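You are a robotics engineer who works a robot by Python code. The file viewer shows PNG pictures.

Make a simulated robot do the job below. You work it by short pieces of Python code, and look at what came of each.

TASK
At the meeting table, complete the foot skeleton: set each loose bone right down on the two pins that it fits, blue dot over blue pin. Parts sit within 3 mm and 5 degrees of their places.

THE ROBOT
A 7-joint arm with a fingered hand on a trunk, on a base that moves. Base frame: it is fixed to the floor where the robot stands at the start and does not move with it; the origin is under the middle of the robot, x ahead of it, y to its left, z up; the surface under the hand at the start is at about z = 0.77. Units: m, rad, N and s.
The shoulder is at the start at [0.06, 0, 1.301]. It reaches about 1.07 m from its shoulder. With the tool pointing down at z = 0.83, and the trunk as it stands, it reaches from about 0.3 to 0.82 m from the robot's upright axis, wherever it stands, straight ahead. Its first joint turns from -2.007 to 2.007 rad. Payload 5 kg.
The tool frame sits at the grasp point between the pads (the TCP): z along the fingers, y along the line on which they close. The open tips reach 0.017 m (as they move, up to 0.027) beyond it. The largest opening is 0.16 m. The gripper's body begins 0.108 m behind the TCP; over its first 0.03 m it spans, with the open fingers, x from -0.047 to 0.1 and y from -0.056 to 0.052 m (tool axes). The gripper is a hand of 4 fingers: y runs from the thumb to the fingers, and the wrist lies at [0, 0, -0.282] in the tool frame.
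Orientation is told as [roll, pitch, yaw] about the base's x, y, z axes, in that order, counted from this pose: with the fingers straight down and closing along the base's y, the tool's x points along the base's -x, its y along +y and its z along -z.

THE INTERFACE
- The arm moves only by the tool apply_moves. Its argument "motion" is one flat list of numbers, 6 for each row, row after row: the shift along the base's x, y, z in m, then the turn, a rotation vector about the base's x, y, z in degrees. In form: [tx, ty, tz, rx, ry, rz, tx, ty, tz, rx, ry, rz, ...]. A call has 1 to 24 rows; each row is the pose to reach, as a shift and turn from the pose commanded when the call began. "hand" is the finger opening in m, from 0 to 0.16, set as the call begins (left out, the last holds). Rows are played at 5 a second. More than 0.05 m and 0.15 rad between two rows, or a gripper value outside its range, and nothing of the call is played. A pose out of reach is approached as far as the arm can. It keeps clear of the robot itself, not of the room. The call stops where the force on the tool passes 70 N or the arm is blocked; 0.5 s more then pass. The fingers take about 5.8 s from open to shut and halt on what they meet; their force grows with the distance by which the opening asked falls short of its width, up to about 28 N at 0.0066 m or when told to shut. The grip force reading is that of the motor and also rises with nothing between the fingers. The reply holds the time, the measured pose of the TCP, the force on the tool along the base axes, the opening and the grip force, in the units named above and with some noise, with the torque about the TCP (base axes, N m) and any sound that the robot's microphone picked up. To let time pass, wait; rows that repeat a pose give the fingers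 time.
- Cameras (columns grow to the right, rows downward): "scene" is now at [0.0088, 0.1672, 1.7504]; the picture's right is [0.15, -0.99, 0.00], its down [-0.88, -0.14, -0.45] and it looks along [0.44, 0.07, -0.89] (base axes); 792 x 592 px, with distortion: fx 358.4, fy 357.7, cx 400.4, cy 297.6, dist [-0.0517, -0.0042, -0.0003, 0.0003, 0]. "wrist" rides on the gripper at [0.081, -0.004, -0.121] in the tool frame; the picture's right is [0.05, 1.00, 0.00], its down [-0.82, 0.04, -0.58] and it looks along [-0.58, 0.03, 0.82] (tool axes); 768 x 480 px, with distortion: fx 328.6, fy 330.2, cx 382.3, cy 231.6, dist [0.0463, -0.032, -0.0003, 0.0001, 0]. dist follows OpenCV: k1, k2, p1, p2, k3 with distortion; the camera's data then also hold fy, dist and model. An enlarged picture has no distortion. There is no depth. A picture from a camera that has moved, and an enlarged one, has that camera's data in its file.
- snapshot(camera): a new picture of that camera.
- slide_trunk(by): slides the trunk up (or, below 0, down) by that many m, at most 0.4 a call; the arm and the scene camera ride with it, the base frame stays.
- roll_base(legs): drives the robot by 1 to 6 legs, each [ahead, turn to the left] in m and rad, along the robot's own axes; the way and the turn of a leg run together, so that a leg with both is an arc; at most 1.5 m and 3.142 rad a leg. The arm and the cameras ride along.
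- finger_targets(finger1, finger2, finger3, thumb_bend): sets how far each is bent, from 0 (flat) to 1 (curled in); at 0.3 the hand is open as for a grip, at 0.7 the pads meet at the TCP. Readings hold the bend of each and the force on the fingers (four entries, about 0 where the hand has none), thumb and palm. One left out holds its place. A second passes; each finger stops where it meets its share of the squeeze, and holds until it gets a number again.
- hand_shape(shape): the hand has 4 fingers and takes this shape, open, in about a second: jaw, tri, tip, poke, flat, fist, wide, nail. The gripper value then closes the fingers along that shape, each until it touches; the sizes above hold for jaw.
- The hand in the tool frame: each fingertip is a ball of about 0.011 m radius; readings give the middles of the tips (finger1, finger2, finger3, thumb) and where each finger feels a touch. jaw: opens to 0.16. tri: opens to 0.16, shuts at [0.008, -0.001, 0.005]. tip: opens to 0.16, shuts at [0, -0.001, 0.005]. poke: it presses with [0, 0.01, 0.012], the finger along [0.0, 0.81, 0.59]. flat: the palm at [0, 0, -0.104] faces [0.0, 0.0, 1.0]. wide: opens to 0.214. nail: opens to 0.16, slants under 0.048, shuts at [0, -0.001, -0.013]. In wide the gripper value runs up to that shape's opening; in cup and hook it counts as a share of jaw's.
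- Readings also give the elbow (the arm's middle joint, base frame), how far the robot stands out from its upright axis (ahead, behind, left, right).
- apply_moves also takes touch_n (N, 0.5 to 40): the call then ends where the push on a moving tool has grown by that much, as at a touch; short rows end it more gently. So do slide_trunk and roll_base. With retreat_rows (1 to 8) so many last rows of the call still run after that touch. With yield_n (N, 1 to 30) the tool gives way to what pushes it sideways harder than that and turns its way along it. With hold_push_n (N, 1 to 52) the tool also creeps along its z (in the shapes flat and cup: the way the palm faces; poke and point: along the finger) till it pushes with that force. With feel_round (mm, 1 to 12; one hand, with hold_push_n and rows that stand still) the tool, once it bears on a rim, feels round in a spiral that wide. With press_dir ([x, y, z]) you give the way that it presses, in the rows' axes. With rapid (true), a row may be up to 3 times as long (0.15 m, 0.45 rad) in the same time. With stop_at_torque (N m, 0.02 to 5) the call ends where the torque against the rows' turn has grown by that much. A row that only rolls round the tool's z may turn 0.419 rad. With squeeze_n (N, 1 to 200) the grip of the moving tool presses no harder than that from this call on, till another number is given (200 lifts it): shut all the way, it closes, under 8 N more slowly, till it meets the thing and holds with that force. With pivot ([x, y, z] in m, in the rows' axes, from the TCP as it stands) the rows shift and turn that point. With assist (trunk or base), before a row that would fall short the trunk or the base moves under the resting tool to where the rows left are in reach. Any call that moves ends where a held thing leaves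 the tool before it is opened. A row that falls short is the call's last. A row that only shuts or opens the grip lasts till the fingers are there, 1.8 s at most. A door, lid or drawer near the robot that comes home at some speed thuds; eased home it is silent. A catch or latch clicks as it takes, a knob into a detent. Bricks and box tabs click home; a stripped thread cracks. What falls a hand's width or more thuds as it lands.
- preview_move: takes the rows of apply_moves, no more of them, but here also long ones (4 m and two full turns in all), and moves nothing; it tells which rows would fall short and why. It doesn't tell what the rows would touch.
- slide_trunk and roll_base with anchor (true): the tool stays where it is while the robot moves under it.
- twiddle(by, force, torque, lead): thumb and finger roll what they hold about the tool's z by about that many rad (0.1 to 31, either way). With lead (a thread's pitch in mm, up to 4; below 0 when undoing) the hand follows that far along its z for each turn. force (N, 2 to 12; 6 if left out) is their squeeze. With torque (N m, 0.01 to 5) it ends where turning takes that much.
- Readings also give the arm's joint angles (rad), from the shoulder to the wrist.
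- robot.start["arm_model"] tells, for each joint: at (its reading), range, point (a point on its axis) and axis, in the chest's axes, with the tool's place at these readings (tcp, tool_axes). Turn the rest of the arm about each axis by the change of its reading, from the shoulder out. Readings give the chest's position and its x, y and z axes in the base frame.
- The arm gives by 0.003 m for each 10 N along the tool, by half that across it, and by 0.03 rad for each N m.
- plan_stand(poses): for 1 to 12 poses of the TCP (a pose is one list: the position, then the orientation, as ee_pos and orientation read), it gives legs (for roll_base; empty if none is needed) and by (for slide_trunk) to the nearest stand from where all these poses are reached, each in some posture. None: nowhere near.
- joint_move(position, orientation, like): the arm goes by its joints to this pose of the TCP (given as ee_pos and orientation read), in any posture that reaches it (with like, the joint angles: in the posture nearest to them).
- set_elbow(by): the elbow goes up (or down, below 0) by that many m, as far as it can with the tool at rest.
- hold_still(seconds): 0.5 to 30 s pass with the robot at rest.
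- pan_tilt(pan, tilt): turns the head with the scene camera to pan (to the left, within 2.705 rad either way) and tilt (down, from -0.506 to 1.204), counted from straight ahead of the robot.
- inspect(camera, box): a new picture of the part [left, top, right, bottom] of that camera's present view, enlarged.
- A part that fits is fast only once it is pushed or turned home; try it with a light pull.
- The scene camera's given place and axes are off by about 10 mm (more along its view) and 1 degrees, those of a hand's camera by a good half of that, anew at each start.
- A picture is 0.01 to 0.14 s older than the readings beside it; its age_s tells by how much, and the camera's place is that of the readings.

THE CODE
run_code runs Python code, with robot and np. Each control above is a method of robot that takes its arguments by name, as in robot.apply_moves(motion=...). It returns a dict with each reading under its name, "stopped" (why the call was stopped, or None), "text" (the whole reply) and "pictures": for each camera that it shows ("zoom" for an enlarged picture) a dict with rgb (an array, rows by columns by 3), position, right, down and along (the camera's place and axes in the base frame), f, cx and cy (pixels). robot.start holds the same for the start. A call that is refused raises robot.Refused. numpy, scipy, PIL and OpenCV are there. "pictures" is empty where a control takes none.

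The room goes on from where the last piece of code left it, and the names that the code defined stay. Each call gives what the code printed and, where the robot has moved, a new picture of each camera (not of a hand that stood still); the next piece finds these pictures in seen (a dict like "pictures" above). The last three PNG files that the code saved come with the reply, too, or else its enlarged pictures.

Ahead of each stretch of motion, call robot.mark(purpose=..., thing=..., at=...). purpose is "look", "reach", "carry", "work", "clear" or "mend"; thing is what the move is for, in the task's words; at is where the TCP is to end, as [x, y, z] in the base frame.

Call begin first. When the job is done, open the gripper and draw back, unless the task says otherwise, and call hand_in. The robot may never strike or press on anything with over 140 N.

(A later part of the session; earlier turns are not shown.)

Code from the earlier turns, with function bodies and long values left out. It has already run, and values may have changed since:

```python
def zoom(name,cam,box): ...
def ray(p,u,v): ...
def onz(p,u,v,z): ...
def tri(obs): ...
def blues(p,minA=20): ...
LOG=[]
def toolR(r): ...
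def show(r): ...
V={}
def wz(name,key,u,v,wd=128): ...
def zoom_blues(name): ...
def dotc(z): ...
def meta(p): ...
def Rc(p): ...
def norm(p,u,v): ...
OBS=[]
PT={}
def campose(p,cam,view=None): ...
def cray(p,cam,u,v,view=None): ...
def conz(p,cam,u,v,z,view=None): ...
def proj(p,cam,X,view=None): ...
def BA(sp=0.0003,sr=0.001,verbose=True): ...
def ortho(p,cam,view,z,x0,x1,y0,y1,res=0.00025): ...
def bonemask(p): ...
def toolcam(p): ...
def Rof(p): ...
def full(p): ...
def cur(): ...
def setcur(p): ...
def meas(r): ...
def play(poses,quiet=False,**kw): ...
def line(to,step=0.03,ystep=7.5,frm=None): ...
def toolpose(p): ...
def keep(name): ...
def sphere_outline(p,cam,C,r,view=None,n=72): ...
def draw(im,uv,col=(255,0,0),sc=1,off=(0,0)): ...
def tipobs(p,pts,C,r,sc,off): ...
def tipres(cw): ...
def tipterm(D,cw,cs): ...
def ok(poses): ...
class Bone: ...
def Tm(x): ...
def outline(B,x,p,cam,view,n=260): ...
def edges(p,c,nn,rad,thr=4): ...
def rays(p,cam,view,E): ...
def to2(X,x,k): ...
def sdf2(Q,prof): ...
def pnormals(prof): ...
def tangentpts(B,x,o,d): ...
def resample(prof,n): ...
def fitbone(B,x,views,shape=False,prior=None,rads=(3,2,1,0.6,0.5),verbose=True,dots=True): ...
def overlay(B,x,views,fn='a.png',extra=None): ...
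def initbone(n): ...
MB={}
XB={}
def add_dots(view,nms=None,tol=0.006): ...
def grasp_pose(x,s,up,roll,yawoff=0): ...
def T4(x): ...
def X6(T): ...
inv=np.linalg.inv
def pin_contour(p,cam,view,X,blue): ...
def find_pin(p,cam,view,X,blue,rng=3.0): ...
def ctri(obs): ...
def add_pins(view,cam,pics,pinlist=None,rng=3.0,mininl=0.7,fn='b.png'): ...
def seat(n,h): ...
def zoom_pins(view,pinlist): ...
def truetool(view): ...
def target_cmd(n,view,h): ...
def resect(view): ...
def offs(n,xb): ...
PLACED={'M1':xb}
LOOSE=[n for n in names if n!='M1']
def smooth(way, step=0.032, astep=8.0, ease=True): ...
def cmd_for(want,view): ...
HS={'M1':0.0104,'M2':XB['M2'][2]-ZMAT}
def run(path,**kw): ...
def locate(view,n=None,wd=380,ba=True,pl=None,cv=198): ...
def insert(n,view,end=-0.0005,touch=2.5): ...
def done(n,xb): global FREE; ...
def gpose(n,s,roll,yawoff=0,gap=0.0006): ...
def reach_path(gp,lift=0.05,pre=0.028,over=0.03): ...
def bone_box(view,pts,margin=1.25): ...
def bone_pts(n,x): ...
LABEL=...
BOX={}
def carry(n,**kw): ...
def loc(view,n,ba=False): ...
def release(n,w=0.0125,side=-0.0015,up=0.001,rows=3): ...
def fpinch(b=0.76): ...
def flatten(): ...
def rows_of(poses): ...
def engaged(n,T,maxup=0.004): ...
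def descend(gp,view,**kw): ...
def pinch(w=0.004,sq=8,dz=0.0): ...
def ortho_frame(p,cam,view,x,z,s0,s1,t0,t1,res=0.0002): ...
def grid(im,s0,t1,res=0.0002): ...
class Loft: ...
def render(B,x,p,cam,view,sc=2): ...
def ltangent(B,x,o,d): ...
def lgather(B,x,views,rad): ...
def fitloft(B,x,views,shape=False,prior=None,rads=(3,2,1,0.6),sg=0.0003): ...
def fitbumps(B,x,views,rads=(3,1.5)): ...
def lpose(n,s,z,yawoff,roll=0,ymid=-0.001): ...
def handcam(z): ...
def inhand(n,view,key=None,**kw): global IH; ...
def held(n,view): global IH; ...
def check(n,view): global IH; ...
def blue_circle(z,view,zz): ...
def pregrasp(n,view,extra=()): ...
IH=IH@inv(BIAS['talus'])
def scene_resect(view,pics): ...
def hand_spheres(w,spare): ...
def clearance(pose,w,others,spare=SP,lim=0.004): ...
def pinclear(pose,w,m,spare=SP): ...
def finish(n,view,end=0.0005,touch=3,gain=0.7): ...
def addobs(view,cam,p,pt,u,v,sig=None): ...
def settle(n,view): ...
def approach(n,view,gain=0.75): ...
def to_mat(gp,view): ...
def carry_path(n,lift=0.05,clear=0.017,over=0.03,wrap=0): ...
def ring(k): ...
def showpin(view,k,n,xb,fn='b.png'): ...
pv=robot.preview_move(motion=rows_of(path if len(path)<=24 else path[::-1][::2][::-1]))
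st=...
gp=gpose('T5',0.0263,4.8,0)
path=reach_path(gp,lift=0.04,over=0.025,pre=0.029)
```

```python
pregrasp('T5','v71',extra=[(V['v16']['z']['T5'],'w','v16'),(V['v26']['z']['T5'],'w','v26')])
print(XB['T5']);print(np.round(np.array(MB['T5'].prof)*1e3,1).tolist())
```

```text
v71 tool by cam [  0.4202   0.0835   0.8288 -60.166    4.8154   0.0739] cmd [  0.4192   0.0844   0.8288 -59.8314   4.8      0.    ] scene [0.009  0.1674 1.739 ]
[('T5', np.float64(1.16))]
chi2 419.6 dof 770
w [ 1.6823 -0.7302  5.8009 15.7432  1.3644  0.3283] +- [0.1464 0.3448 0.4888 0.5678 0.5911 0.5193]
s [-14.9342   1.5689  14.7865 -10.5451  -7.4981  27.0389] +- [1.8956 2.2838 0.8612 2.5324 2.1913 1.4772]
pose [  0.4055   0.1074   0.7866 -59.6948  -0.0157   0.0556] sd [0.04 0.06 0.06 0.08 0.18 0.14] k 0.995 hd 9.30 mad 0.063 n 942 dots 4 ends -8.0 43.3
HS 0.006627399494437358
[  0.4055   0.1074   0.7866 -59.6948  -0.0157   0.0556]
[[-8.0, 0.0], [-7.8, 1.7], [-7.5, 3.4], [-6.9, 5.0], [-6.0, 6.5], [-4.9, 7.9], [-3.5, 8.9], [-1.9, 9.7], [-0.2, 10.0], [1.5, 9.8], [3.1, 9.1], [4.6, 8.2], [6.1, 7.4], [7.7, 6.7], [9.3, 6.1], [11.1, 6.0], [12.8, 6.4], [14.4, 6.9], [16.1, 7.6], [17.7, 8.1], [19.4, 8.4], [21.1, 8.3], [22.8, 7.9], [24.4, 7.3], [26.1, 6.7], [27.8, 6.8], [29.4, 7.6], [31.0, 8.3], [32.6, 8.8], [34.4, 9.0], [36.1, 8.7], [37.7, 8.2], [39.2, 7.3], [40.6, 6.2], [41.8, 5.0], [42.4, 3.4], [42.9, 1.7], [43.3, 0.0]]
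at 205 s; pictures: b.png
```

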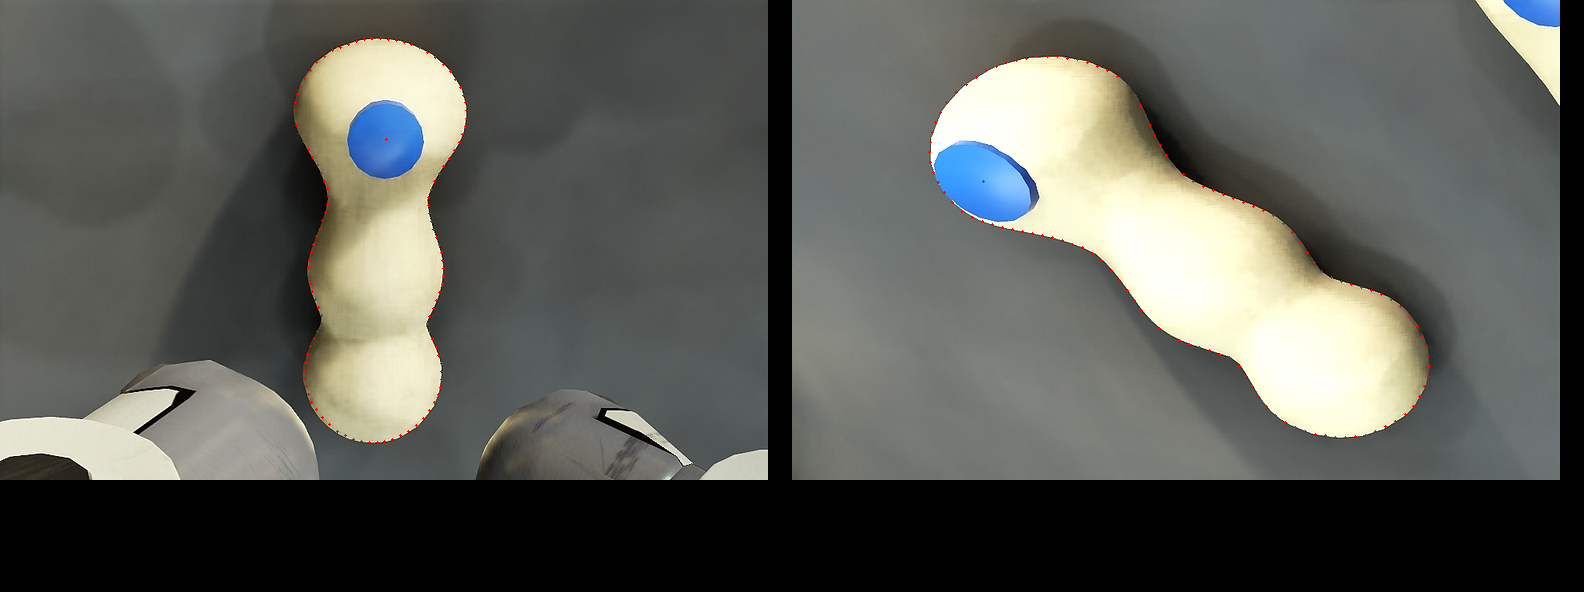

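```python
gp=gpose('T5',0.026,4.6,0,gap=0.0002)
r=descend(gp,'v71',hand=0.025)
if not r['stopped'] and r['finger forces'][4]<0.4 and r['ee_pos'][2]>gp[2]+0.001:
    t=cur()-[0,0,0.001,0,0,0];r=play([t],touch_n=2.5)
    if r['stopped']: setcur(t)
assert r['ee_pos'][2]<gp[2]+0.003
r=pinch(w=0.003,dz=0.0005 if r['finger forces'][4]>1 else 0)
```

```text
t 207.2 stop stopped in row 6: the force on the tool changed by as much as was asked; the commanded pose now lies on the row's line, as far along as the tool got | pos [0.4183 0.0848 0.7993] rpy [  4.76   0.11 -59.59] F [-0.6, 0.2, 0.1] T [-0.01, 0.0, -0.02] w 0.0242 g 0.2
   ff [0.0, 0.0, 0.1, 0.0, 0.2, 0.1] tips [[0.0293, 0.125, -0.0146], [-0.0006, 0.0231, 0.0066], [-0.0297, 0.125, -0.0155], [0.0001, -0.0246, 0.0043]] q [0.857, 1.58, 0.97, 2.258, 1.431, -1.269, -1.785] chest [0.0013, 0.0002, 1.2895]
t 208.7 stop None | pos [0.4183 0.0848 0.7993] rpy [  4.76   0.11 -59.59] F [-0.6, 0.1, 0.1] T [-0.01, -0.01, -0.01] w 0.0063 g 4.9
   ff [0.0, 3.2, 0.0, 0.0, 3.1, 0.0] tips [[0.0302, 0.1159, -0.0084], [0.0003, 0.0111, 0.0065], [-0.0303, 0.1164, -0.008], [-0.0003, -0.0161, 0.0039]] q [0.859, 1.58, 0.97, 2.258, 1.431, -1.269, -1.785] chest [0.0014, 0.0002, 1.2896]
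[None, [-0.0004, 0.0023, 0.01], None, [-0.0022, -0.0073, 0.01]]
at 209 s; pictures: scene, wrist
```

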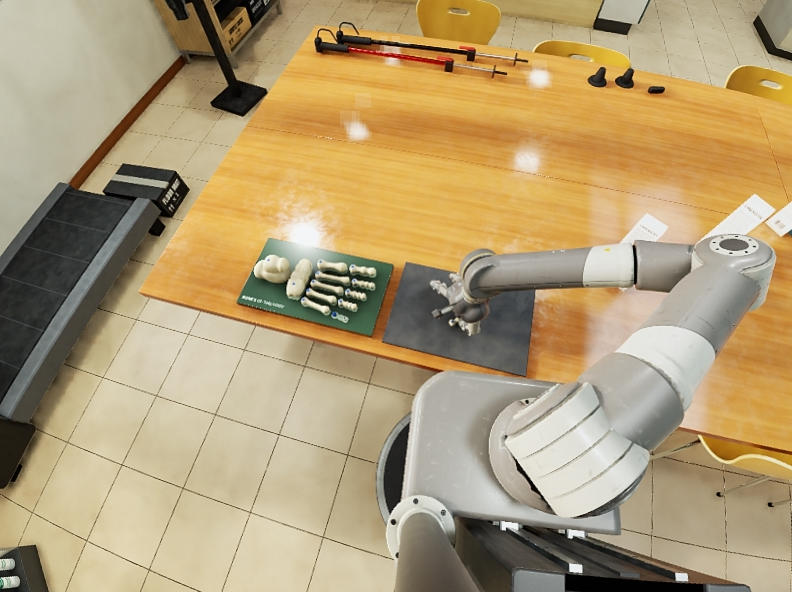

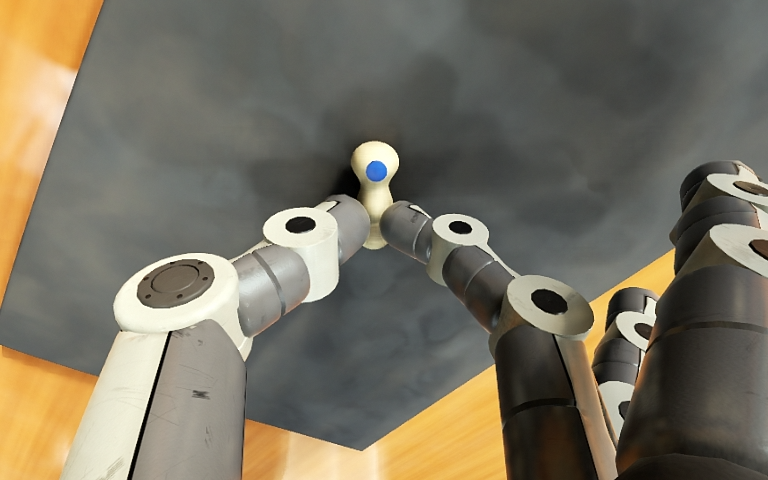

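```python
HS['T5']=0.007
last=None
for rr,c_ in LOG:
    if rr['time']>140 and rr.get('touch') and rr['touch'][1] and rr['ee_pos'][2]<0.803:
        print(round(rr['time']),rr['touch'][1],rr['touch'][3],rr['finger forces'],{k:v for k,v in rr.items() if 'open' in k or 'grip' in k})
held('T5','v72')
print(V['v72']['r'].get('finger forces'),V['v72']['r'].get('touch'))
path=carry_path('T5',lift=0.045,over=0.022)
pv=robot.preview_move(motion=rows_of(path));print(pv['text'])
for p_ in path: print(np.round(p_,4),clearance(p_,0.007,PLACED,lim=0.015))
st=X6(T4(seat('T5',HS['T5']))@inv(IH))
for w_ in (0.007,0.014): print(w_,clearance(st,w_,PLACED))
```

```text
Traceback (most recent call last):
  File "code142", line 3, in <module>
    for rr,c_ in LOG:
        ^^^^^
ValueError: too many values to unpack (expected 2)
at 209 s; pictures: none, as the robot has not moved
```

```python
print(LOG[-1][0].keys())
for e_ in LOG[-45:]:
    if not isinstance(e_,tuple): continue
    rr=e_[0]
    if rr.get('touch') and rr['touch'][1] and rr['ee_pos'][2]<0.803:
        print(rr['touch'][1],rr['touch'][3],rr['finger forces'],{k:v for k,v in rr.items() if 'open' in k or 'grip' in k or 'time' in k})
held('T5','v72')
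path=carry_path('T5',lift=0.045,over=0.022)
pv=robot.preview_move(motion=rows_of(path));print(pv['text'])
for p_ in path: print(np.round(p_,4),clearance(p_,0.007,PLACED,lim=0.015))
st=X6(T4(seat('T5',HS['T5']))@inv(IH))
for w_ in (0.007,0.014): print(w_,clearance(st,w_,PLACED))
```

```text
dict_keys(['stopped', 'text', 'time_s', 'ee_pos', 'orientation', 'ft_force', 'mean force', 'ft_torque', 'gripper_width', 'grasp_force', 'shape', 'bend', 'finger forces', 'fingertips', 'touch', 'joint angles', 'elbow', "joints allow a turn about the tool's z of", 'trunk travel left (down, up)', 'robot x, y, heading', 'stands out', 'chest position', 'chest axes', 'head pan, tilt'])
[0.0013, 0.0251, 0.0056] [0.0009, -0.0253, 0.0049] [0.1, 9.7, 0.0, 0.1, 9.9, 0.0] {'time_s': 123.5, 'gripper_width': 0.0465}
[0.0002, 0.0043, 0.0093] [-0.0008, -0.0038, 0.0081] [0.0, 5.2, 0.0, 0.0, 5.2, 0.0] {'time_s': 145.5, 'gripper_width': 0.0063}
[-0.0003, 0.0041, 0.0099] [-0.0006, -0.0059, 0.009] [0.1, 2.8, 0.1, 0.0, 2.5, 0.0] {'time_s': 159.6, 'gripper_width': 0.007}
[-0.0001, 0.0045, 0.0088] [0.0006, -0.0096, 0.011] [0.0, 2.7, 0.1, 0.0, 4.1, 0.0] {'time_s': 162.6, 'gripper_width': 0.0077}
[-0.0001, 0.0043, 0.0089] [0.0, -0.0051, 0.0076] [0.1, 6.4, 0.0, 0.0, 6.5, 0.1] {'time_s': 178.8, 'gripper_width': 0.0044}
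[0.0004, 0.0067, 0.0088] [0.0001, -0.0068, 0.0083] [0.1, 5.7, 0.1, 0.0, 5.3, 0.1] {'time_s': 192.9, 'gripper_width': 0.0122}
[-0.0004, 0.0023, 0.01] [-0.0022, -0.0073, 0.01] [0.0, 3.2, 0.0, 0.0, 3.1, 0.0] {'time_s': 208.7, 'gripper_width': 0.0063}
v72 tool by cam [  0.4192   0.0852   0.8006 -59.7055   4.8857   0.1536] cmd [  0.4178   0.086    0.7993 -59.3568   4.5942  -0.0718] scene [0.0088 0.1672 1.7399]
pose [-0.0252 -0.0028 -0.0134  1.5298 -4.8262  0.0046] sd [0.21 0.06 0.47 0.27 0.82 0.39] k 0.995 hd 9.30 mad 0.022 n 154 dots 1 ends -8.0 43.3
moved in grasp [ 0.8323 -1.0775  0.5559  1.5109  0.0752  0.1014]
15 rows; hover [   0.3788    0.4153    0.8352 -107.6364    4.8246    0.1241] IH [-0.0252 -0.0028 -0.0134  1.5298 -4.8262  0.0046]
every row is in reach
fingertips at the last pose, as now bent (base frame): [[0.498, 0.408, 0.854], [0.391, 0.411, 0.831], [0.48, 0.351, 0.854], [0.365, 0.419, 0.831]]
[  0.4178   0.086    0.8083 -59.6952   4.5942  -0.0718] {}
[  0.4178   0.086    0.8263 -60.372    4.5942  -0.0718] {}
[  0.4155   0.1056   0.8461 -63.7471   4.6079  -0.0602] {}
[  0.412    0.1349   0.8505 -67.8521   4.6284  -0.0427] {}
[  0.4085   0.1647   0.8519 -71.8919   4.6492  -0.025 ] {}
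[  0.405    0.1944   0.8527 -75.9096   4.67    -0.0073] {}
[  0.4015   0.2242   0.8534 -79.9236   4.6909   0.0104] {}
[  0.3979   0.2539   0.854  -83.9357   4.7117   0.0281] {}
[  0.3944   0.2837   0.8545 -87.9478   4.7325   0.0458] {}
[  0.3909   0.3134   0.8551 -91.9633   4.7533   0.0635] {}
[  0.3874   0.3432   0.8556 -95.9856   4.7741   0.0812] {}
[   0.3838    0.3729    0.8557 -100.0407    4.795     0.0989] {}
[   0.3803    0.4026    0.8538 -104.2622    4.8157    0.1165] {}
[   0.3788    0.4153    0.8442 -106.8473    4.8246    0.1241] {}
[   0.3788    0.4153    0.8352 -107.6364    4.8246    0.1241] {('f1@94', 'M2'): 9, ('f3@94', 'T3'): 9}
0.007 {('f1@94', 'M2'): 0.8, ('f1@102', 'M2'): 1.9, ('f3@94', 'T3'): 0.9}
0.014 {('f1@94', 'M2'): 0.8, ('f1@102', 'M2'): 1.9, ('f3@94', 'T3'): 0.9, ('finger', 'T4'): 2.3}
at 209 s; pictures: scene, wrist, a.png
```

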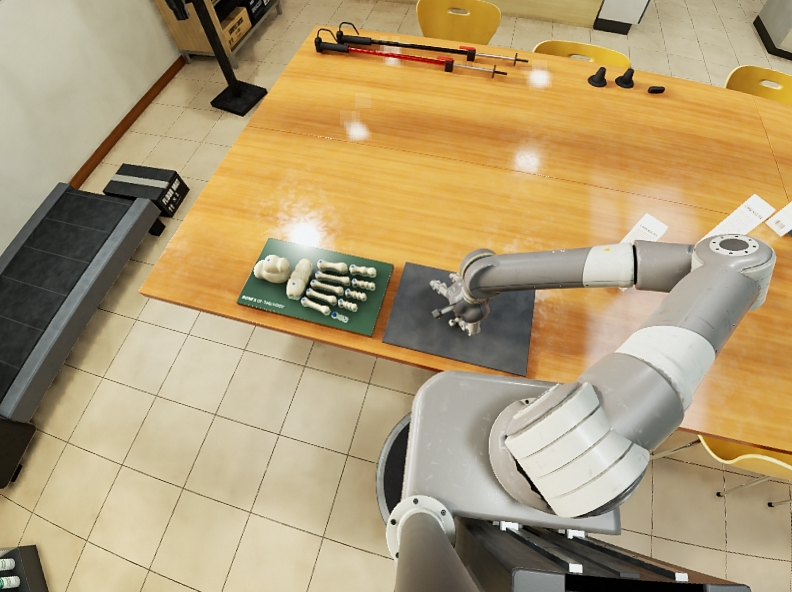

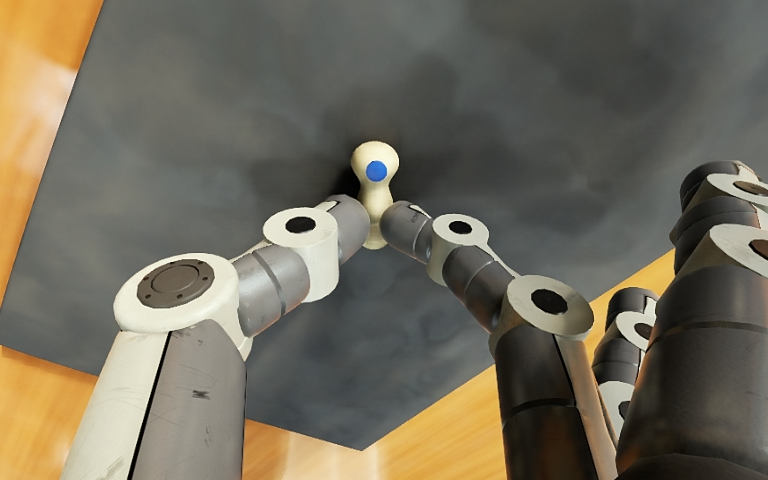

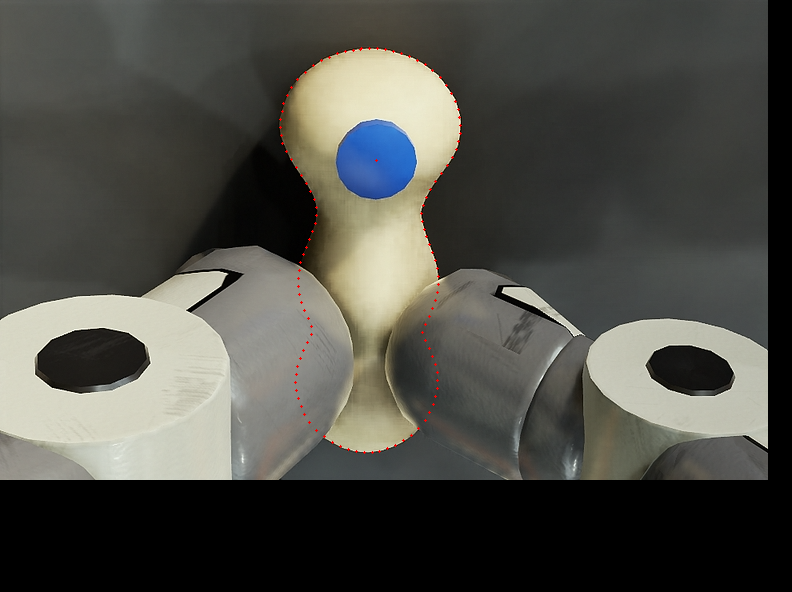

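```python
r=carry('T5',lift=0.045,over=0.022);print(r.get('touch'))
```

```text
15 rows; hover [   0.3788    0.4153    0.8352 -107.6364    4.8246    0.1241] IH [-0.0252 -0.0028 -0.0134  1.5298 -4.8262  0.0046]
t 210.1 stop stopped in row 3: the held thing left the tool; the commanded pose is now the measured one | pos [0.4173 0.101  0.8434] rpy [  4.7   -0.29 -62.91] F [-0.1, -0.4, -0.1] T [-0.01, 0.01, -0.01] w 0.0 g 3.0
   ff [0.0, 0.0, 0.1, 0.0, 0.1, 0.0] tips [[0.0299, 0.1213, -0.0115], [0.0004, 0.007, 0.0066], [-0.0303, 0.1164, -0.008], [0.0002, -0.0112, 0.0039]] q [0.826, 1.489, 1.058, 2.325, 1.545, -1.307, -1.669] chest [-0.0, -0.0001, 1.2852]
None
at 210 s; pictures: scene, wrist
```

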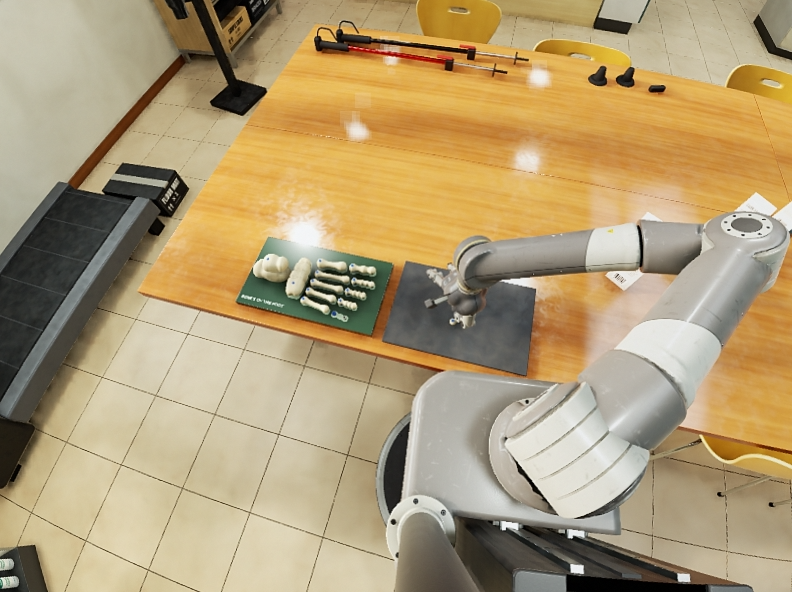

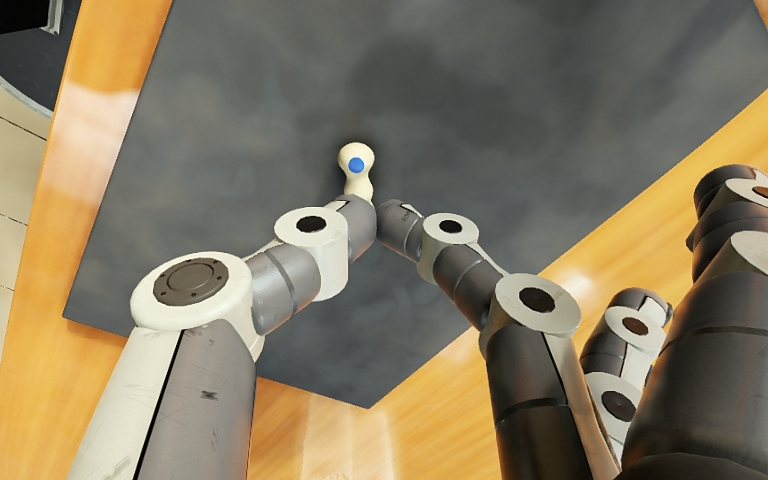

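```python
LOOSE.append('T5')
for e_ in LOG:
    if not isinstance(e_,tuple): continue
    rr=e_[0]
    if rr.get('touch') and rr['touch'][1]:
        ft=rr['fingertips'];print(rr['time_s'],'z',rr['ee_pos'][2],'roll',round(e_[1][4],1),'ff',rr['finger forces'][1],rr['finger forces'][4],'w',rr['gripper_width'],'f1',ft[0][1:],'f2',ft[1][1:],'th',ft[3][1:],'tz',rr['touch'][1][2],rr['touch'][3] and rr['touch'][3][2])
keep('v73')
zb=wz('v73','T5',*bone_box('v73',bone_pts('T5',XB['T5']),1.3))
zs=zoom('T5s','scene',[430,295,490,340])
x=fitbone(MB['T5'],[*XB['T5'][:4],0,0],[(zb,'w','v73')],shape=False,prior=[0.01,0.01,0.0002,10,0.2,0.2],rads=(2,1.2,0.8,0.5));overlay(MB['T5'],x,[(zb,'w','v73')],'b.png');print(x-XB['T5'])
```

```text
10.3 z 0.7995 roll 8.0 ff 5.8 12.1 w 0.0139 f1 [0.1111, -0.0043] f2 [0.013, 0.0061] th [-0.021, 0.0029] tz 0.0072 0.0132
13.2 z 0.8997 roll 8.0 ff 3.4 3.2 w 0.0138 f1 [0.1105, -0.0054] f2 [0.0141, 0.0057] th [-0.0212, 0.0035] tz 0.0077 0.0089
15.0 z 0.9003 roll 8.0 ff 3.4 3.1 w 0.0138 f1 [0.1105, -0.0054] f2 [0.0141, 0.0057] th [-0.0212, 0.0035] tz 0.0079 0.0094
16.6 z 0.8346 roll 5.6 ff 3.4 3.1 w 0.0138 f1 [0.1121, -0.0046] f2 [0.0141, 0.0057] th [-0.0212, 0.0035] tz 0.0076 0.0091
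19.0 z 0.8196 roll 5.6 ff 3.6 4.5 w 0.0141 f1 [0.1121, -0.0046] f2 [0.0141, 0.0057] th [-0.0196, 0.0028] tz 0.0077 0.0078
20.2 z 0.8178 roll 5.6 ff 4.6 5.8 w 0.0147 f1 [0.1121, -0.0046] f2 [0.0141, 0.0057] th [-0.0196, 0.0028] tz 0.0087 0.0081
30.1 z 0.7996 roll 3.0 ff 4.1 3.9 w 0.0077 f1 [0.1184, -0.0087] f2 [0.0146, 0.0056] th [-0.0149, 0.0039] tz 0.0095 0.0076
35.4 z 0.8322 roll 2.9 ff 3.9 3.7 w 0.0071 f1 [0.1104, -0.0049] f2 [0.0146, 0.0056] th [-0.0149, 0.0039] tz 0.0096 0.0094
37.4 z 0.8165 roll 3.5 ff 4.1 4.1 w 0.0071 f1 [0.1104, -0.0049] f2 [0.0146, 0.0056] th [-0.0149, 0.0039] tz 0.0082 0.0093
38.6 z 0.8161 roll 3.5 ff 1.9 0.0 w 0.0164 f1 [0.1104, -0.0049] f2 [0.0181, 0.005] th [-0.0188, 0.0039] tz 0.0054 None
46.5 z 0.7998 roll 3.1 ff 9.2 9.4 w 0.0058 f1 [0.1107, -0.0029] f2 [0.0106, 0.0064] th [-0.0164, 0.0042] tz 0.0084 0.0079
50.7 z 0.8365 roll 2.7 ff 9.2 9.3 w 0.0058 f1 [0.0966, 0.0038] f2 [0.0106, 0.0064] th [-0.0164, 0.0042] tz 0.0083 0.0078
52.5 z 0.8186 roll 2.8 ff 9.2 9.2 w 0.0057 f1 [0.0949, 0.0062] f2 [0.0106, 0.0064] th [-0.0164, 0.0042] tz 0.009 0.0082
64.0 z 0.7991 roll 4.0 ff 2.7 1.8 w 0.0178 f1 [0.1281, -0.0181] f2 [0.0077, 0.0003] th [-0.018, 0.0031] tz 0.0093 0.0081
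67.3 z 0.7983 roll 4.0 ff 3.9 4.7 w 0.0056 f1 [0.1176, -0.0089] f2 [0.012, 0.0057] th [-0.0171, 0.004] tz 0.0093 0.0113
69.4 z 0.8478 roll 4.0 ff 4.1 3.8 w 0.1122 f1 [0.1066, -0.001] f2 [0.012, 0.0057] th [-0.0171, 0.004] tz 0.0093 0.0091
74.2 z 0.8366 roll 3.9 ff 4.1 3.9 w 0.1122 f1 [0.1066, -0.001] f2 [0.012, 0.0057] th [-0.0171, 0.004] tz 0.0088 0.0092
76.1 z 0.8188 roll 4.1 ff 4.0 4.0 w 0.1122 f1 [0.1066, -0.001] f2 [0.012, 0.0057] th [-0.0171, 0.004] tz 0.009 0.0093
85.2 z 0.8001 roll 4.2 ff 5.2 5.0 w 0.0082 f1 [0.1096, -0.0028] f2 [0.0126, 0.0039] th [-0.0149, 0.0032] tz 0.0084 0.0074
89.6 z 0.8341 roll 4.2 ff 5.5 5.4 w 0.0072 f1 [0.0957, 0.0048] f2 [0.0123, 0.0061] th [-0.0155, 0.0039] tz 0.0077 0.0073
92.4 z 0.818 roll 3.7 ff 5.6 5.5 w 0.1136 f1 [0.1099, -0.0034] f2 [0.0123, 0.0061] th [-0.0155, 0.0039] tz 0.008 0.0084
102.6 z 0.7982 roll -0.0 ff 10.5 10.6 w 0.1218 f1 [0.1135, -0.006] f2 [0.0682, 0.0075] th [-0.0757, 0.0059] tz 0.0084 0.0059
103.9 z 0.8505 roll -0.0 ff 10.1 10.2 w 0.1271 f1 [0.0949, 0.0031] f2 [0.0682, 0.0075] th [-0.0764, 0.0037] tz 0.0078 0.0059
109.0 z 0.8344 roll 0.1 ff 10.1 10.3 w 0.1271 f1 [0.0949, 0.0031] f2 [0.0682, 0.0075] th [-0.0764, 0.0037] tz 0.0077 0.0058
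111.0 z 0.8208 roll 0.6 ff 10.0 10.8 w 0.1267 f1 [0.0949, 0.0031] f2 [0.0682, 0.0075] th [-0.0764, 0.0037] tz 0.0085 0.0061
112.3 z 0.8141 roll 0.8 ff 9.6 10.8 w 0.1255 f1 [0.0949, 0.0031] f2 [0.0683, 0.0063] th [-0.0764, 0.0037] tz 0.007 0.0052
123.5 z 0.7996 roll 2.1 ff 9.7 9.9 w 0.0465 f1 [0.1144, -0.0056] f2 [0.0321, 0.0056] th [-0.0351, 0.0039] tz 0.0056 0.0049
124.8 z 0.8566 roll 2.1 ff 10.1 10.1 w 0.0458 f1 [0.0952, 0.0041] f2 [0.033, 0.0057] th [-0.0351, 0.0039] tz 0.0061 0.0051
130.0 z 0.873 roll 1.4 ff 10.1 10.0 w 0.0458 f1 [0.0952, 0.0041] f2 [0.033, 0.0057] th [-0.0351, 0.0039] tz 0.0059 0.0051
130.7 z 0.8696 roll 1.7 ff 10.1 10.0 w 0.0458 f1 [0.0952, 0.0041] f2 [0.033, 0.0057] th [-0.0351, 0.0039] tz 0.0058 0.0046
133.0 z 0.8659 roll 1.9 ff 10.2 10.2 w 0.0462 f1 [0.0952, 0.0041] f2 [0.033, 0.0057] th [-0.0351, 0.0039] tz 0.0054 0.0052
134.6 z 0.8621 roll 1.9 ff 10.2 10.4 w 0.0462 f1 [0.0952, 0.0041] f2 [0.033, 0.0057] th [-0.0351, 0.0039] tz 0.0062 0.0043
136.1 z 0.8558 roll 1.9 ff 10.3 10.2 w 0.0462 f1 [0.0952, 0.0041] f2 [0.033, 0.0057] th [-0.0351, 0.0039] tz 0.0055 0.0053
145.5 z 0.8005 roll 2.9 ff 5.2 5.2 w 0.0063 f1 [0.1106, -0.0044] f2 [0.0118, 0.0056] th [-0.0142, 0.0022] tz 0.0093 0.0081
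148.2 z 0.8324 roll 4.0 ff 5.3 5.2 w 0.0062 f1 [0.107, 0.0003] f2 [0.0118, 0.0056] th [-0.0142, 0.0022] tz 0.0084 0.0076
149.0 z 0.8286 roll 4.3 ff 5.1 5.2 w 0.0062 f1 [0.107, 0.0003] f2 [0.0118, 0.0056] th [-0.0142, 0.0022] tz 0.0089 0.0081
150.7 z 0.8167 roll 4.2 ff 5.1 5.2 w 0.0062 f1 [0.107, 0.0003] f2 [0.0118, 0.0056] th [-0.0142, 0.0022] tz 0.0091 0.009
159.6 z 0.8007 roll 2.9 ff 2.8 2.5 w 0.007 f1 [0.1081, -0.0022] f2 [0.0102, 0.0049] th [-0.0145, 0.0023] tz 0.0099 0.009
162.6 z 0.7987 roll 2.9 ff 2.7 4.1 w 0.0077 f1 [0.1147, -0.0072] f2 [0.0116, 0.0047] th [-0.0157, 0.0042] tz 0.0088 0.011
166.9 z 0.8326 roll 0.6 ff 3.3 3.0 w 0.0065 f1 [0.1082, -0.0018] f2 [0.0128, 0.0057] th [-0.0153, 0.0031] tz 0.0099 0.0085
167.8 z 0.8291 roll 5.6 ff 3.2 2.9 w 0.0065 f1 [0.1082, -0.0018] f2 [0.0128, 0.0057] th [-0.0153, 0.0031] tz 0.0087 0.0073
169.5 z 0.8167 roll 5.7 ff 3.2 3.2 w 0.0064 f1 [0.1082, -0.0018] f2 [0.0128, 0.0057] th [-0.0153, 0.0031] tz 0.0087 0.008
178.8 z 0.8 roll 3.3 ff 6.4 6.5 w 0.0044 f1 [0.1121, -0.0049] f2 [0.0117, 0.0059] th [-0.0151, 0.0038] tz 0.0089 0.0076
184.0 z 0.834 roll 2.7 ff 6.4 6.0 w 0.0035 f1 [0.096, 0.004] f2 [0.0117, 0.0059] th [-0.0134, 0.0043] tz 0.0095 0.0077
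184.8 z 0.8287 roll 3.9 ff 6.5 6.0 w 0.0035 f1 [0.096, 0.004] f2 [0.0117, 0.0059] th [-0.0134, 0.0043] tz 0.0086 0.0072
186.4 z 0.8171 roll 3.9 ff 6.5 6.0 w 0.0035 f1 [0.096, 0.004] f2 [0.0117, 0.0059] th [-0.0134, 0.0043] tz 0.0094 0.0083
192.9 z 0.7982 roll 2.9 ff 5.7 5.3 w 0.0122 f1 [0.114, -0.006] f2 [0.0153, 0.0053] th [-0.0171, 0.0031] tz 0.0088 0.0083
198.3 z 0.8311 roll 3.1 ff 5.5 5.2 w 0.0121 f1 [0.0953, 0.0048] f2 [0.0153, 0.0053] th [-0.0157, 0.0029] tz 0.0085 0.0077
199.2 z 0.8281 roll 3.3 ff 5.5 5.2 w 0.0121 f1 [0.0953, 0.0048] f2 [0.0153, 0.0053] th [-0.0157, 0.0029] tz 0.0083 0.0087
200.9 z 0.8165 roll 3.4 ff 5.5 6.0 w 0.0121 f1 [0.0953, 0.0048] f2 [0.0153, 0.0053] th [-0.0172, 0.0027] tz 0.0076 0.0083
208.7 z 0.7993 roll 4.6 ff 3.2 3.1 w 0.0063 f1 [0.1159, -0.0084] f2 [0.0111, 0.0065] th [-0.0161, 0.0039] tz 0.01 0.01
v73 tool by cam [  0.4169   0.1004   0.8431 -62.9474   4.8187  -0.1472] cmd [  0.4173   0.101    0.8434 -62.9108   4.6983  -0.2865] scene [0.0089 0.1675 1.7347]
pose [  0.4051   0.1046   0.7866 -58.3562  -0.005    0.0036] sd [0.06 0.08 0.19 0.19 0.19 0.19] k 0.995 hd 9.30 mad 0.024 n 184 dots 1 ends -8.0 43.3
[-0.0004 -0.0028 -0.      1.3387  0.0107 -0.0519]
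at 210 s; pictures: b.png
```

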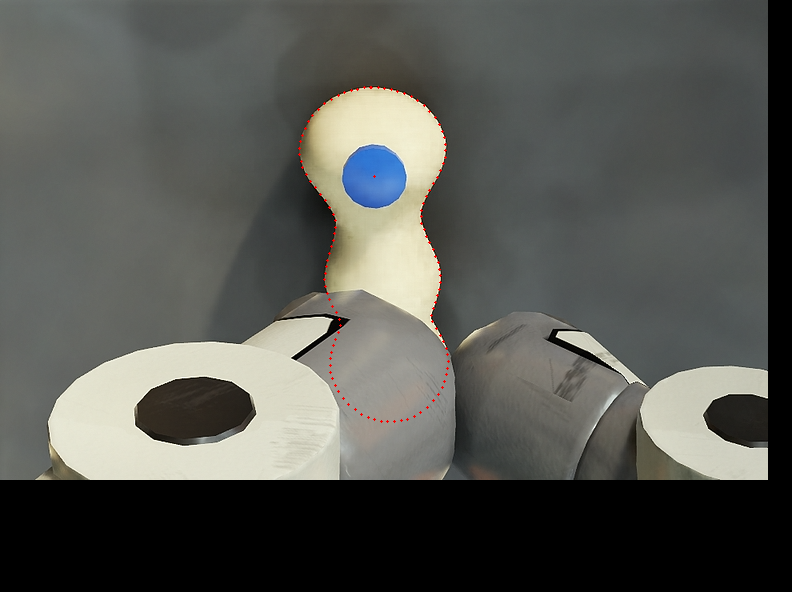

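```python
XB['T5']=x
OBS[:]=[o for o in OBS if not(o[0]=='v73')]
gp=gpose('T5',0.026,2.7,0,gap=0.0);print(gp)
gc=cmd_for(gp,'v73')
robot.mark(purpose='mend',thing=LABEL['T5'],at=gp[:3].tolist())
path=smooth([gc+[0,0,0.032,0,0,0],gc+[0,0,0.018,0,0,0]],step=0.012);print(len(path))
r=run(path,hand=0.021)
```

```text
[  0.419    0.0826   0.7982 -58.3562   2.7      0.    ]
6
t 211.7 stop None | pos [0.4184 0.0819 0.8162] rpy [  2.69   0.06 -58.1 ] F [-0.6, 0.4, -0.6] T [0.01, 0.02, -0.01] w 0.0201 g 0.0
   ff [0.0, 0.0, 0.0, 0.0, 0.0, 0.0] tips [[0.03, 0.1245, -0.0155], [-0.001, 0.0215, 0.006], [-0.0297, 0.1248, -0.0144], [-0.0001, -0.0229, 0.0032]] q [0.845, 1.525, 1.011, 2.265, 1.545, -1.286, -1.833] chest [-0.0002, -0.0005, 1.2848]
at 212 s; pictures: scene, wrist
```

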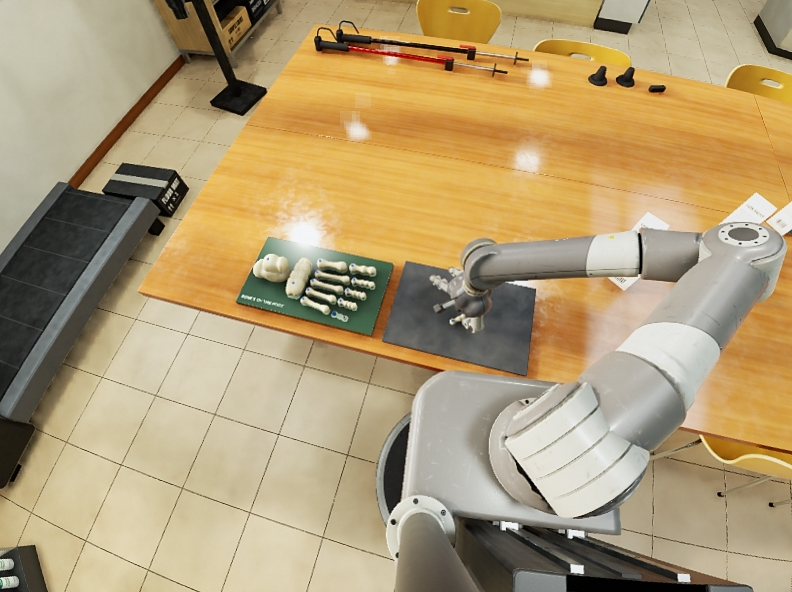

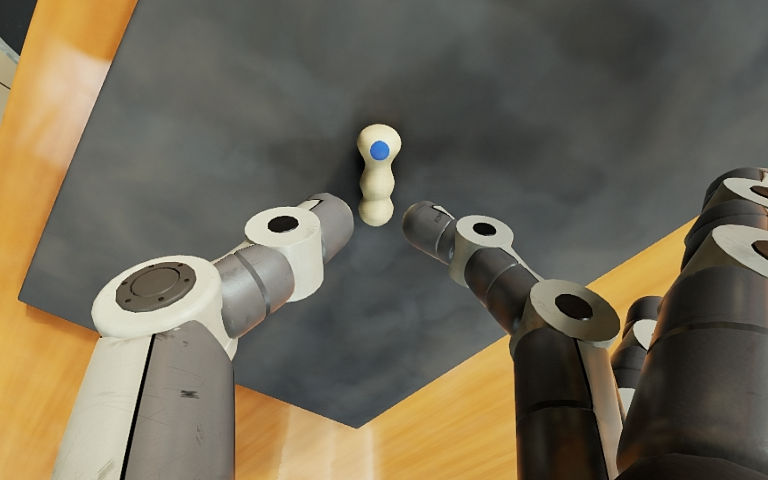

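```python
keep('v74')
zb=wz('v74','T5',*bone_box('v74',bone_pts('T5',XB['T5']),1.15))
x=fitbone(MB['T5'],[*XB['T5'][:4],0,0],[(zb,'w','v74')],shape=False,prior=[0.01,0.01,0.001,10,0.3,0.3],rads=(2,1.2,0.8,0.5));overlay(MB['T5'],x,[(zb,'w','v74')],'b.png');print(x-XB['T5'])
assert np.linalg.norm((x-XB['T5'])[:3])<0.003
XB['T5']=x
gp=gpose('T5',0.026,2.7,0,gap=0.0);gp[2]+=x[2]-0.7867
gc=cmd_for(gp,'v74');print(gp,gc)
m_=gc+[0,0,0.009,0,0,0]
r=play([m_]+line(gc,0.002,frm=m_),touch_n=4)
print(cur(),r.get('touch'))
```

```text
v74 tool by cam [  0.4193   0.0826   0.8162 -58.3068   2.6856   0.0231] cmd [  0.4194   0.0832   0.8165 -58.3196   2.5796  -0.1392] scene [0.0087 0.167  1.7344]
pose [  0.405    0.1058   0.786  -58.3666   0.0124   0.1174] sd [0.13 0.16 0.49 0.14 0.28 0.23] k 0.995 hd 9.30 mad 0.029 n 217 dots 1 ends -8.0 43.3
[-0.0001  0.0013 -0.0006 -0.0104  0.0174  0.1138]
[  0.4189   0.0838   0.7976 -58.3666   2.7      0.    ] [  0.4189   0.0844   0.7979 -58.3794   2.5939  -0.1623]
t 214.0 stop stopped in row 6: the force on the tool changed by as much as was asked; the commanded pose now lies on the row's line, as far along as the tool got | pos [0.4182 0.0844 0.7989] rpy [  2.46   0.06 -58.33] F [0.3, -0.8, 1.3] T [-0.02, 0.02, 0.03] w 0.0202 g 0.1
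   ff [0.0, 0.1, 0.0, 0.0, 0.7, 0.0] tips [[0.03, 0.1245, -0.0155], [-0.001, 0.0215, 0.006], [-0.0297, 0.1248, -0.0144], [-0.0001, -0.0229, 0.0032]] q [0.829, 1.552, 0.979, 2.241, 1.503, -1.269, -1.827] chest [-0.0001, -0.0003, 1.2848]
[  0.4182   0.0844   0.7989 -58.3271   2.4637   0.0573] [None, None, None, [-0.0015, -0.0257, 0.0194]]
at 214 s; pictures: scene, wrist, b.png
```

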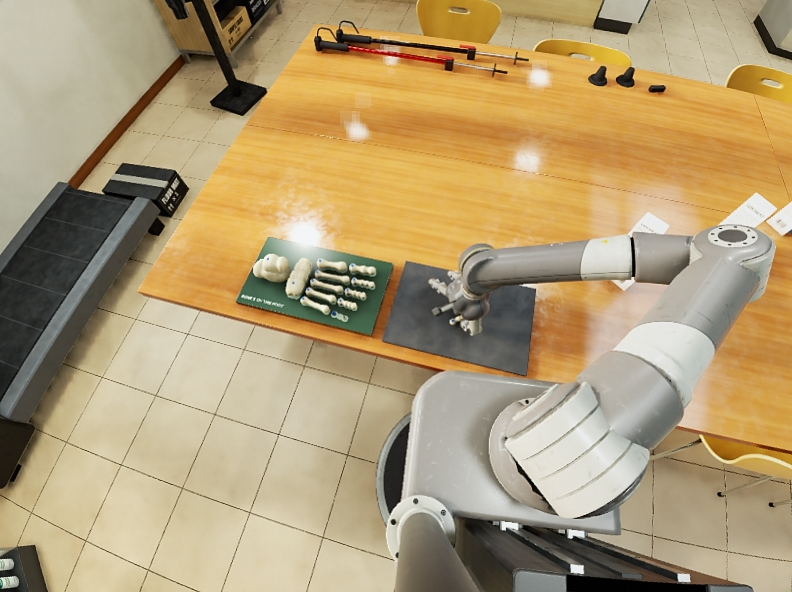

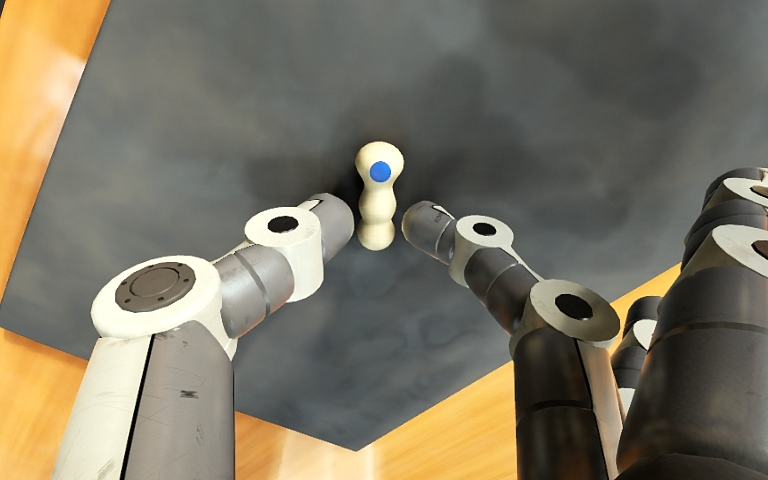

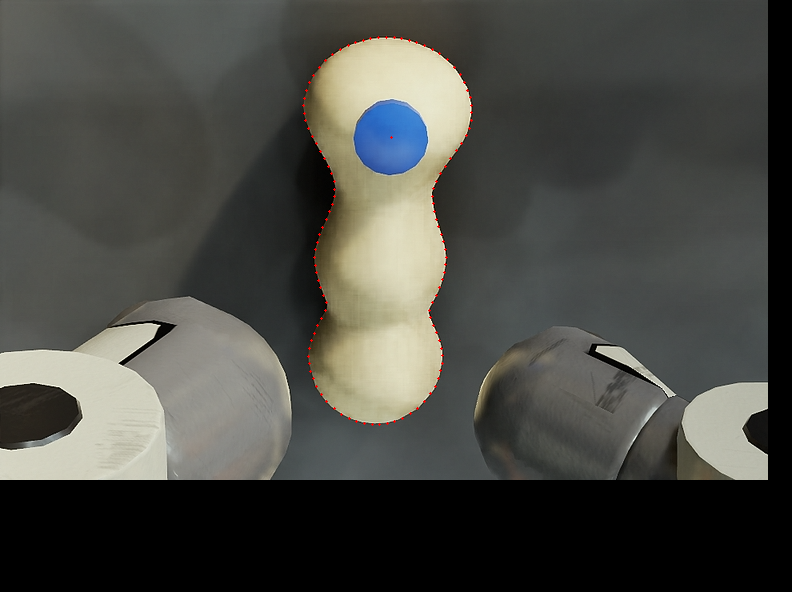

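```python
keep('v75')
BOX['T5']=bone_box('v75',bone_pts('T5',XB['T5']),1.1)
wz('v75','T5',*BOX['T5']);IH=inv(truetool('v75'))@T4(XB['T5']);print(X6(IH));x=inhand('T5','v75')
for v_ in ('v72','v75'):
    z_=V[v_]['z']['T5'];d_=max(dotc(z_),key=lambda d:d[2]);print(v_,np.sqrt(d_[2])/z_['f'])
for ro in (0,1,1.5,2,2.5):
    ih=T4(np.array([-0.026,-0.002,-0.0115,0,-ro,0]));
    for up_ in (0,0.002):
        st=X6(T4(seat('T5',0.007+up_))@inv(ih));print(ro,up_,clearance(st,0.012,PLACED))
```

```text
v75 tool by cam [  0.4183   0.0837   0.7999 -58.2846   2.6222   0.0671] cmd [  0.4182   0.0844   0.7989 -58.3271   2.4637   0.0573] scene [0.0088 0.1672 1.7344]
[-0.0259 -0.0003 -0.0139 -0.0842 -2.6097  0.0464]
pose [-0.0254 -0.0009 -0.0125 -0.0702 -2.6175 -0.1229] sd [0.11 0.06 0.28 0.17 0.81 0.32] k 0.995 hd 9.30 mad 0.029 n 200 dots 1 ends -8.0 43.3
v72 0.05693178579619369
v75 0.05732471001383551
0 0 {('f1@94', 'M2'): -5.2, ('f1@102', 'M2'): -7.4, ('f1@110', 'M2'): -2.9, ('f1@94', 'T3'): 3.9, ('f3@94', 'T3'): -3.3, ('finger', 'T4'): 0.0, ('f1@94', 'T2'): 1.6, ('f1@102', 'T2'): -1.4, ('f3@102', 'T2'): 1.2, ('f1@110', 'T2'): 0.4, ('f3@110', 'T2'): -0.7}
0 0.002 {('f1@94', 'M2'): -4.6, ('f1@102', 'M2'): -6.1, ('f1@110', 'M2'): -1.2, ('f3@94', 'T3'): -2.6, ('finger', 'T4'): 1.2, ('f1@94', 'T2'): 2.2, ('f1@102', 'T2'): -0.5, ('f3@102', 'T2'): 2.1, ('f1@110', 'T2'): 1.8, ('f3@110', 'T2'): 1.0}
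1 0 {('f1@94', 'M2'): -4.6, ('f1@102', 'M2'): -6.2, ('f1@110', 'M2'): -1.3, ('f3@94', 'T3'): -2.8, ('finger', 'T4'): 0.5, ('f1@94', 'T2'): 2.2, ('f1@102', 'T2'): -0.5, ('f3@102', 'T2'): 2.2, ('f1@110', 'T2'): 1.7, ('f3@110', 'T2'): 1.1}
1 0.002 {('f1@94', 'M2'): -3.8, ('f1@102', 'M2'): -4.8, ('f1@110', 'M2'): 0.4, ('f3@94', 'T3'): -2.0, ('finger', 'T4'): 1.6, ('f1@94', 'T2'): 2.9, ('f1@102', 'T2'): 0.6, ('f3@102', 'T2'): 3.3, ('f1@110', 'T2'): 3.3, ('f3@110', 'T2'): 2.7}
1.5 0 {('f1@94', 'M2'): -4.3, ('f1@102', 'M2'): -5.6, ('f1@110', 'M2'): -0.5, ('f3@94', 'T3'): -2.6, ('finger', 'T4'): 0.6, ('f1@94', 'T2'): 2.5, ('f1@102', 'T2'): 0.0, ('f3@102', 'T2'): 2.7, ('f1@110', 'T2'): 2.5, ('f3@110', 'T2'): 1.9}
1.5 0.002 {('f1@94', 'M2'): -3.4, ('f1@102', 'M2'): -4.1, ('f1@110', 'M2'): 1.2, ('f3@94', 'T3'): -1.6, ('finger', 'T4'): 1.8, ('f1@94', 'T2'): 3.2, ('f1@102', 'T2'): 1.2, ('f3@102', 'T2'): 3.9, ('f3@110', 'T2'): 3.6}
2 0 {('f1@94', 'M2'): -3.9, ('f1@102', 'M2'): -4.9, ('f1@110', 'M2'): 0.3, ('f3@94', 'T3'): -2.3, ('finger', 'T4'): 0.8, ('f1@94', 'T2'): 2.8, ('f1@102', 'T2'): 0.6, ('f3@102', 'T2'): 3.3, ('f1@110', 'T2'): 3.3, ('f3@110', 'T2'): 2.8}
2 0.002 {('f1@94', 'M2'): -2.9, ('f1@102', 'M2'): -3.3, ('f1@110', 'M2'): 2.0, ('f3@94', 'T3'): -1.3, ('finger', 'T4'): 2.0, ('f1@94', 'T2'): 3.6, ('f1@102', 'T2'): 1.8}
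2.5 0 {('f1@94', 'M2'): -3.5, ('f1@102', 'M2'): -4.2, ('f1@110', 'M2'): 1.1, ('f3@94', 'T3'): -1.9, ('finger', 'T4'): 1.0, ('f1@94', 'T2'): 3.2, ('f1@102', 'T2'): 1.2, ('f3@102', 'T2'): 3.9, ('f3@110', 'T2'): 3.7}
2.5 0.002 {('f1@94', 'M2'): -2.4, ('f1@102', 'M2'): -2.6, ('f1@110', 'M2'): 2.9, ('f3@94', 'T3'): -0.9, ('finger', 'T4'): 2.2, ('f1@102', 'T2'): 2.5}
at 214 s; pictures: a.png
```

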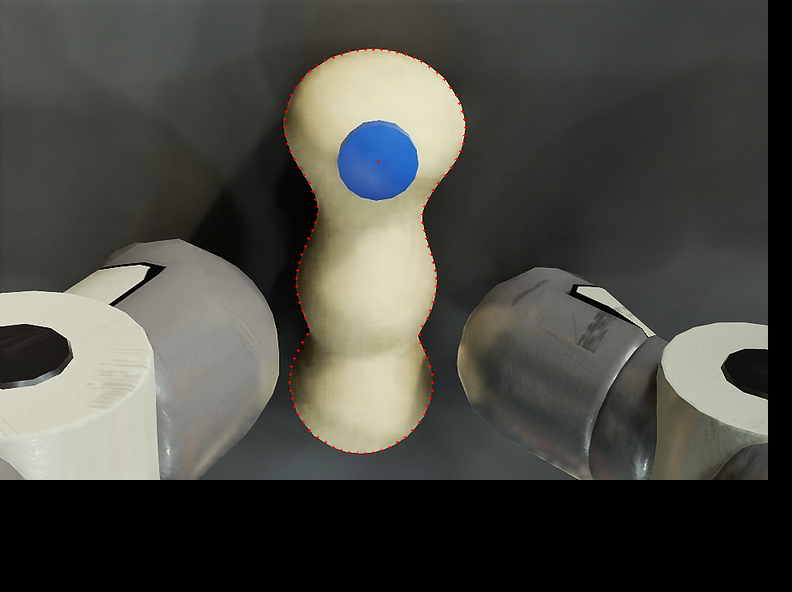

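```python
XB['T5']=X6(truetool('v75')@IH)
r=pinch(w=0.003,sq=6,dz=-0.0011)
```

```text
t 214.6 stop None | pos [0.4178 0.0843 0.7987] rpy [  2.46   0.06 -58.33] F [-1.1, -0.4, 3.3] T [-0.06, 0.05, -0.02] w 0.0102 g 0.1
   ff [0.0, 0.0, 0.0, 0.1, 2.4, 0.0] tips [[0.03, 0.1245, -0.0155], [0.0003, 0.0156, 0.0063], [-0.0297, 0.1248, -0.0144], [-0.0003, -0.0183, 0.0042]] q [0.829, 1.552, 0.977, 2.239, 1.504, -1.269, -1.827] chest [-0.0003, -0.0003, 1.2848]
[None, None, None, [-0.0011, -0.0209, 0.0183]]
at 215 s; pictures: scene, wrist
```

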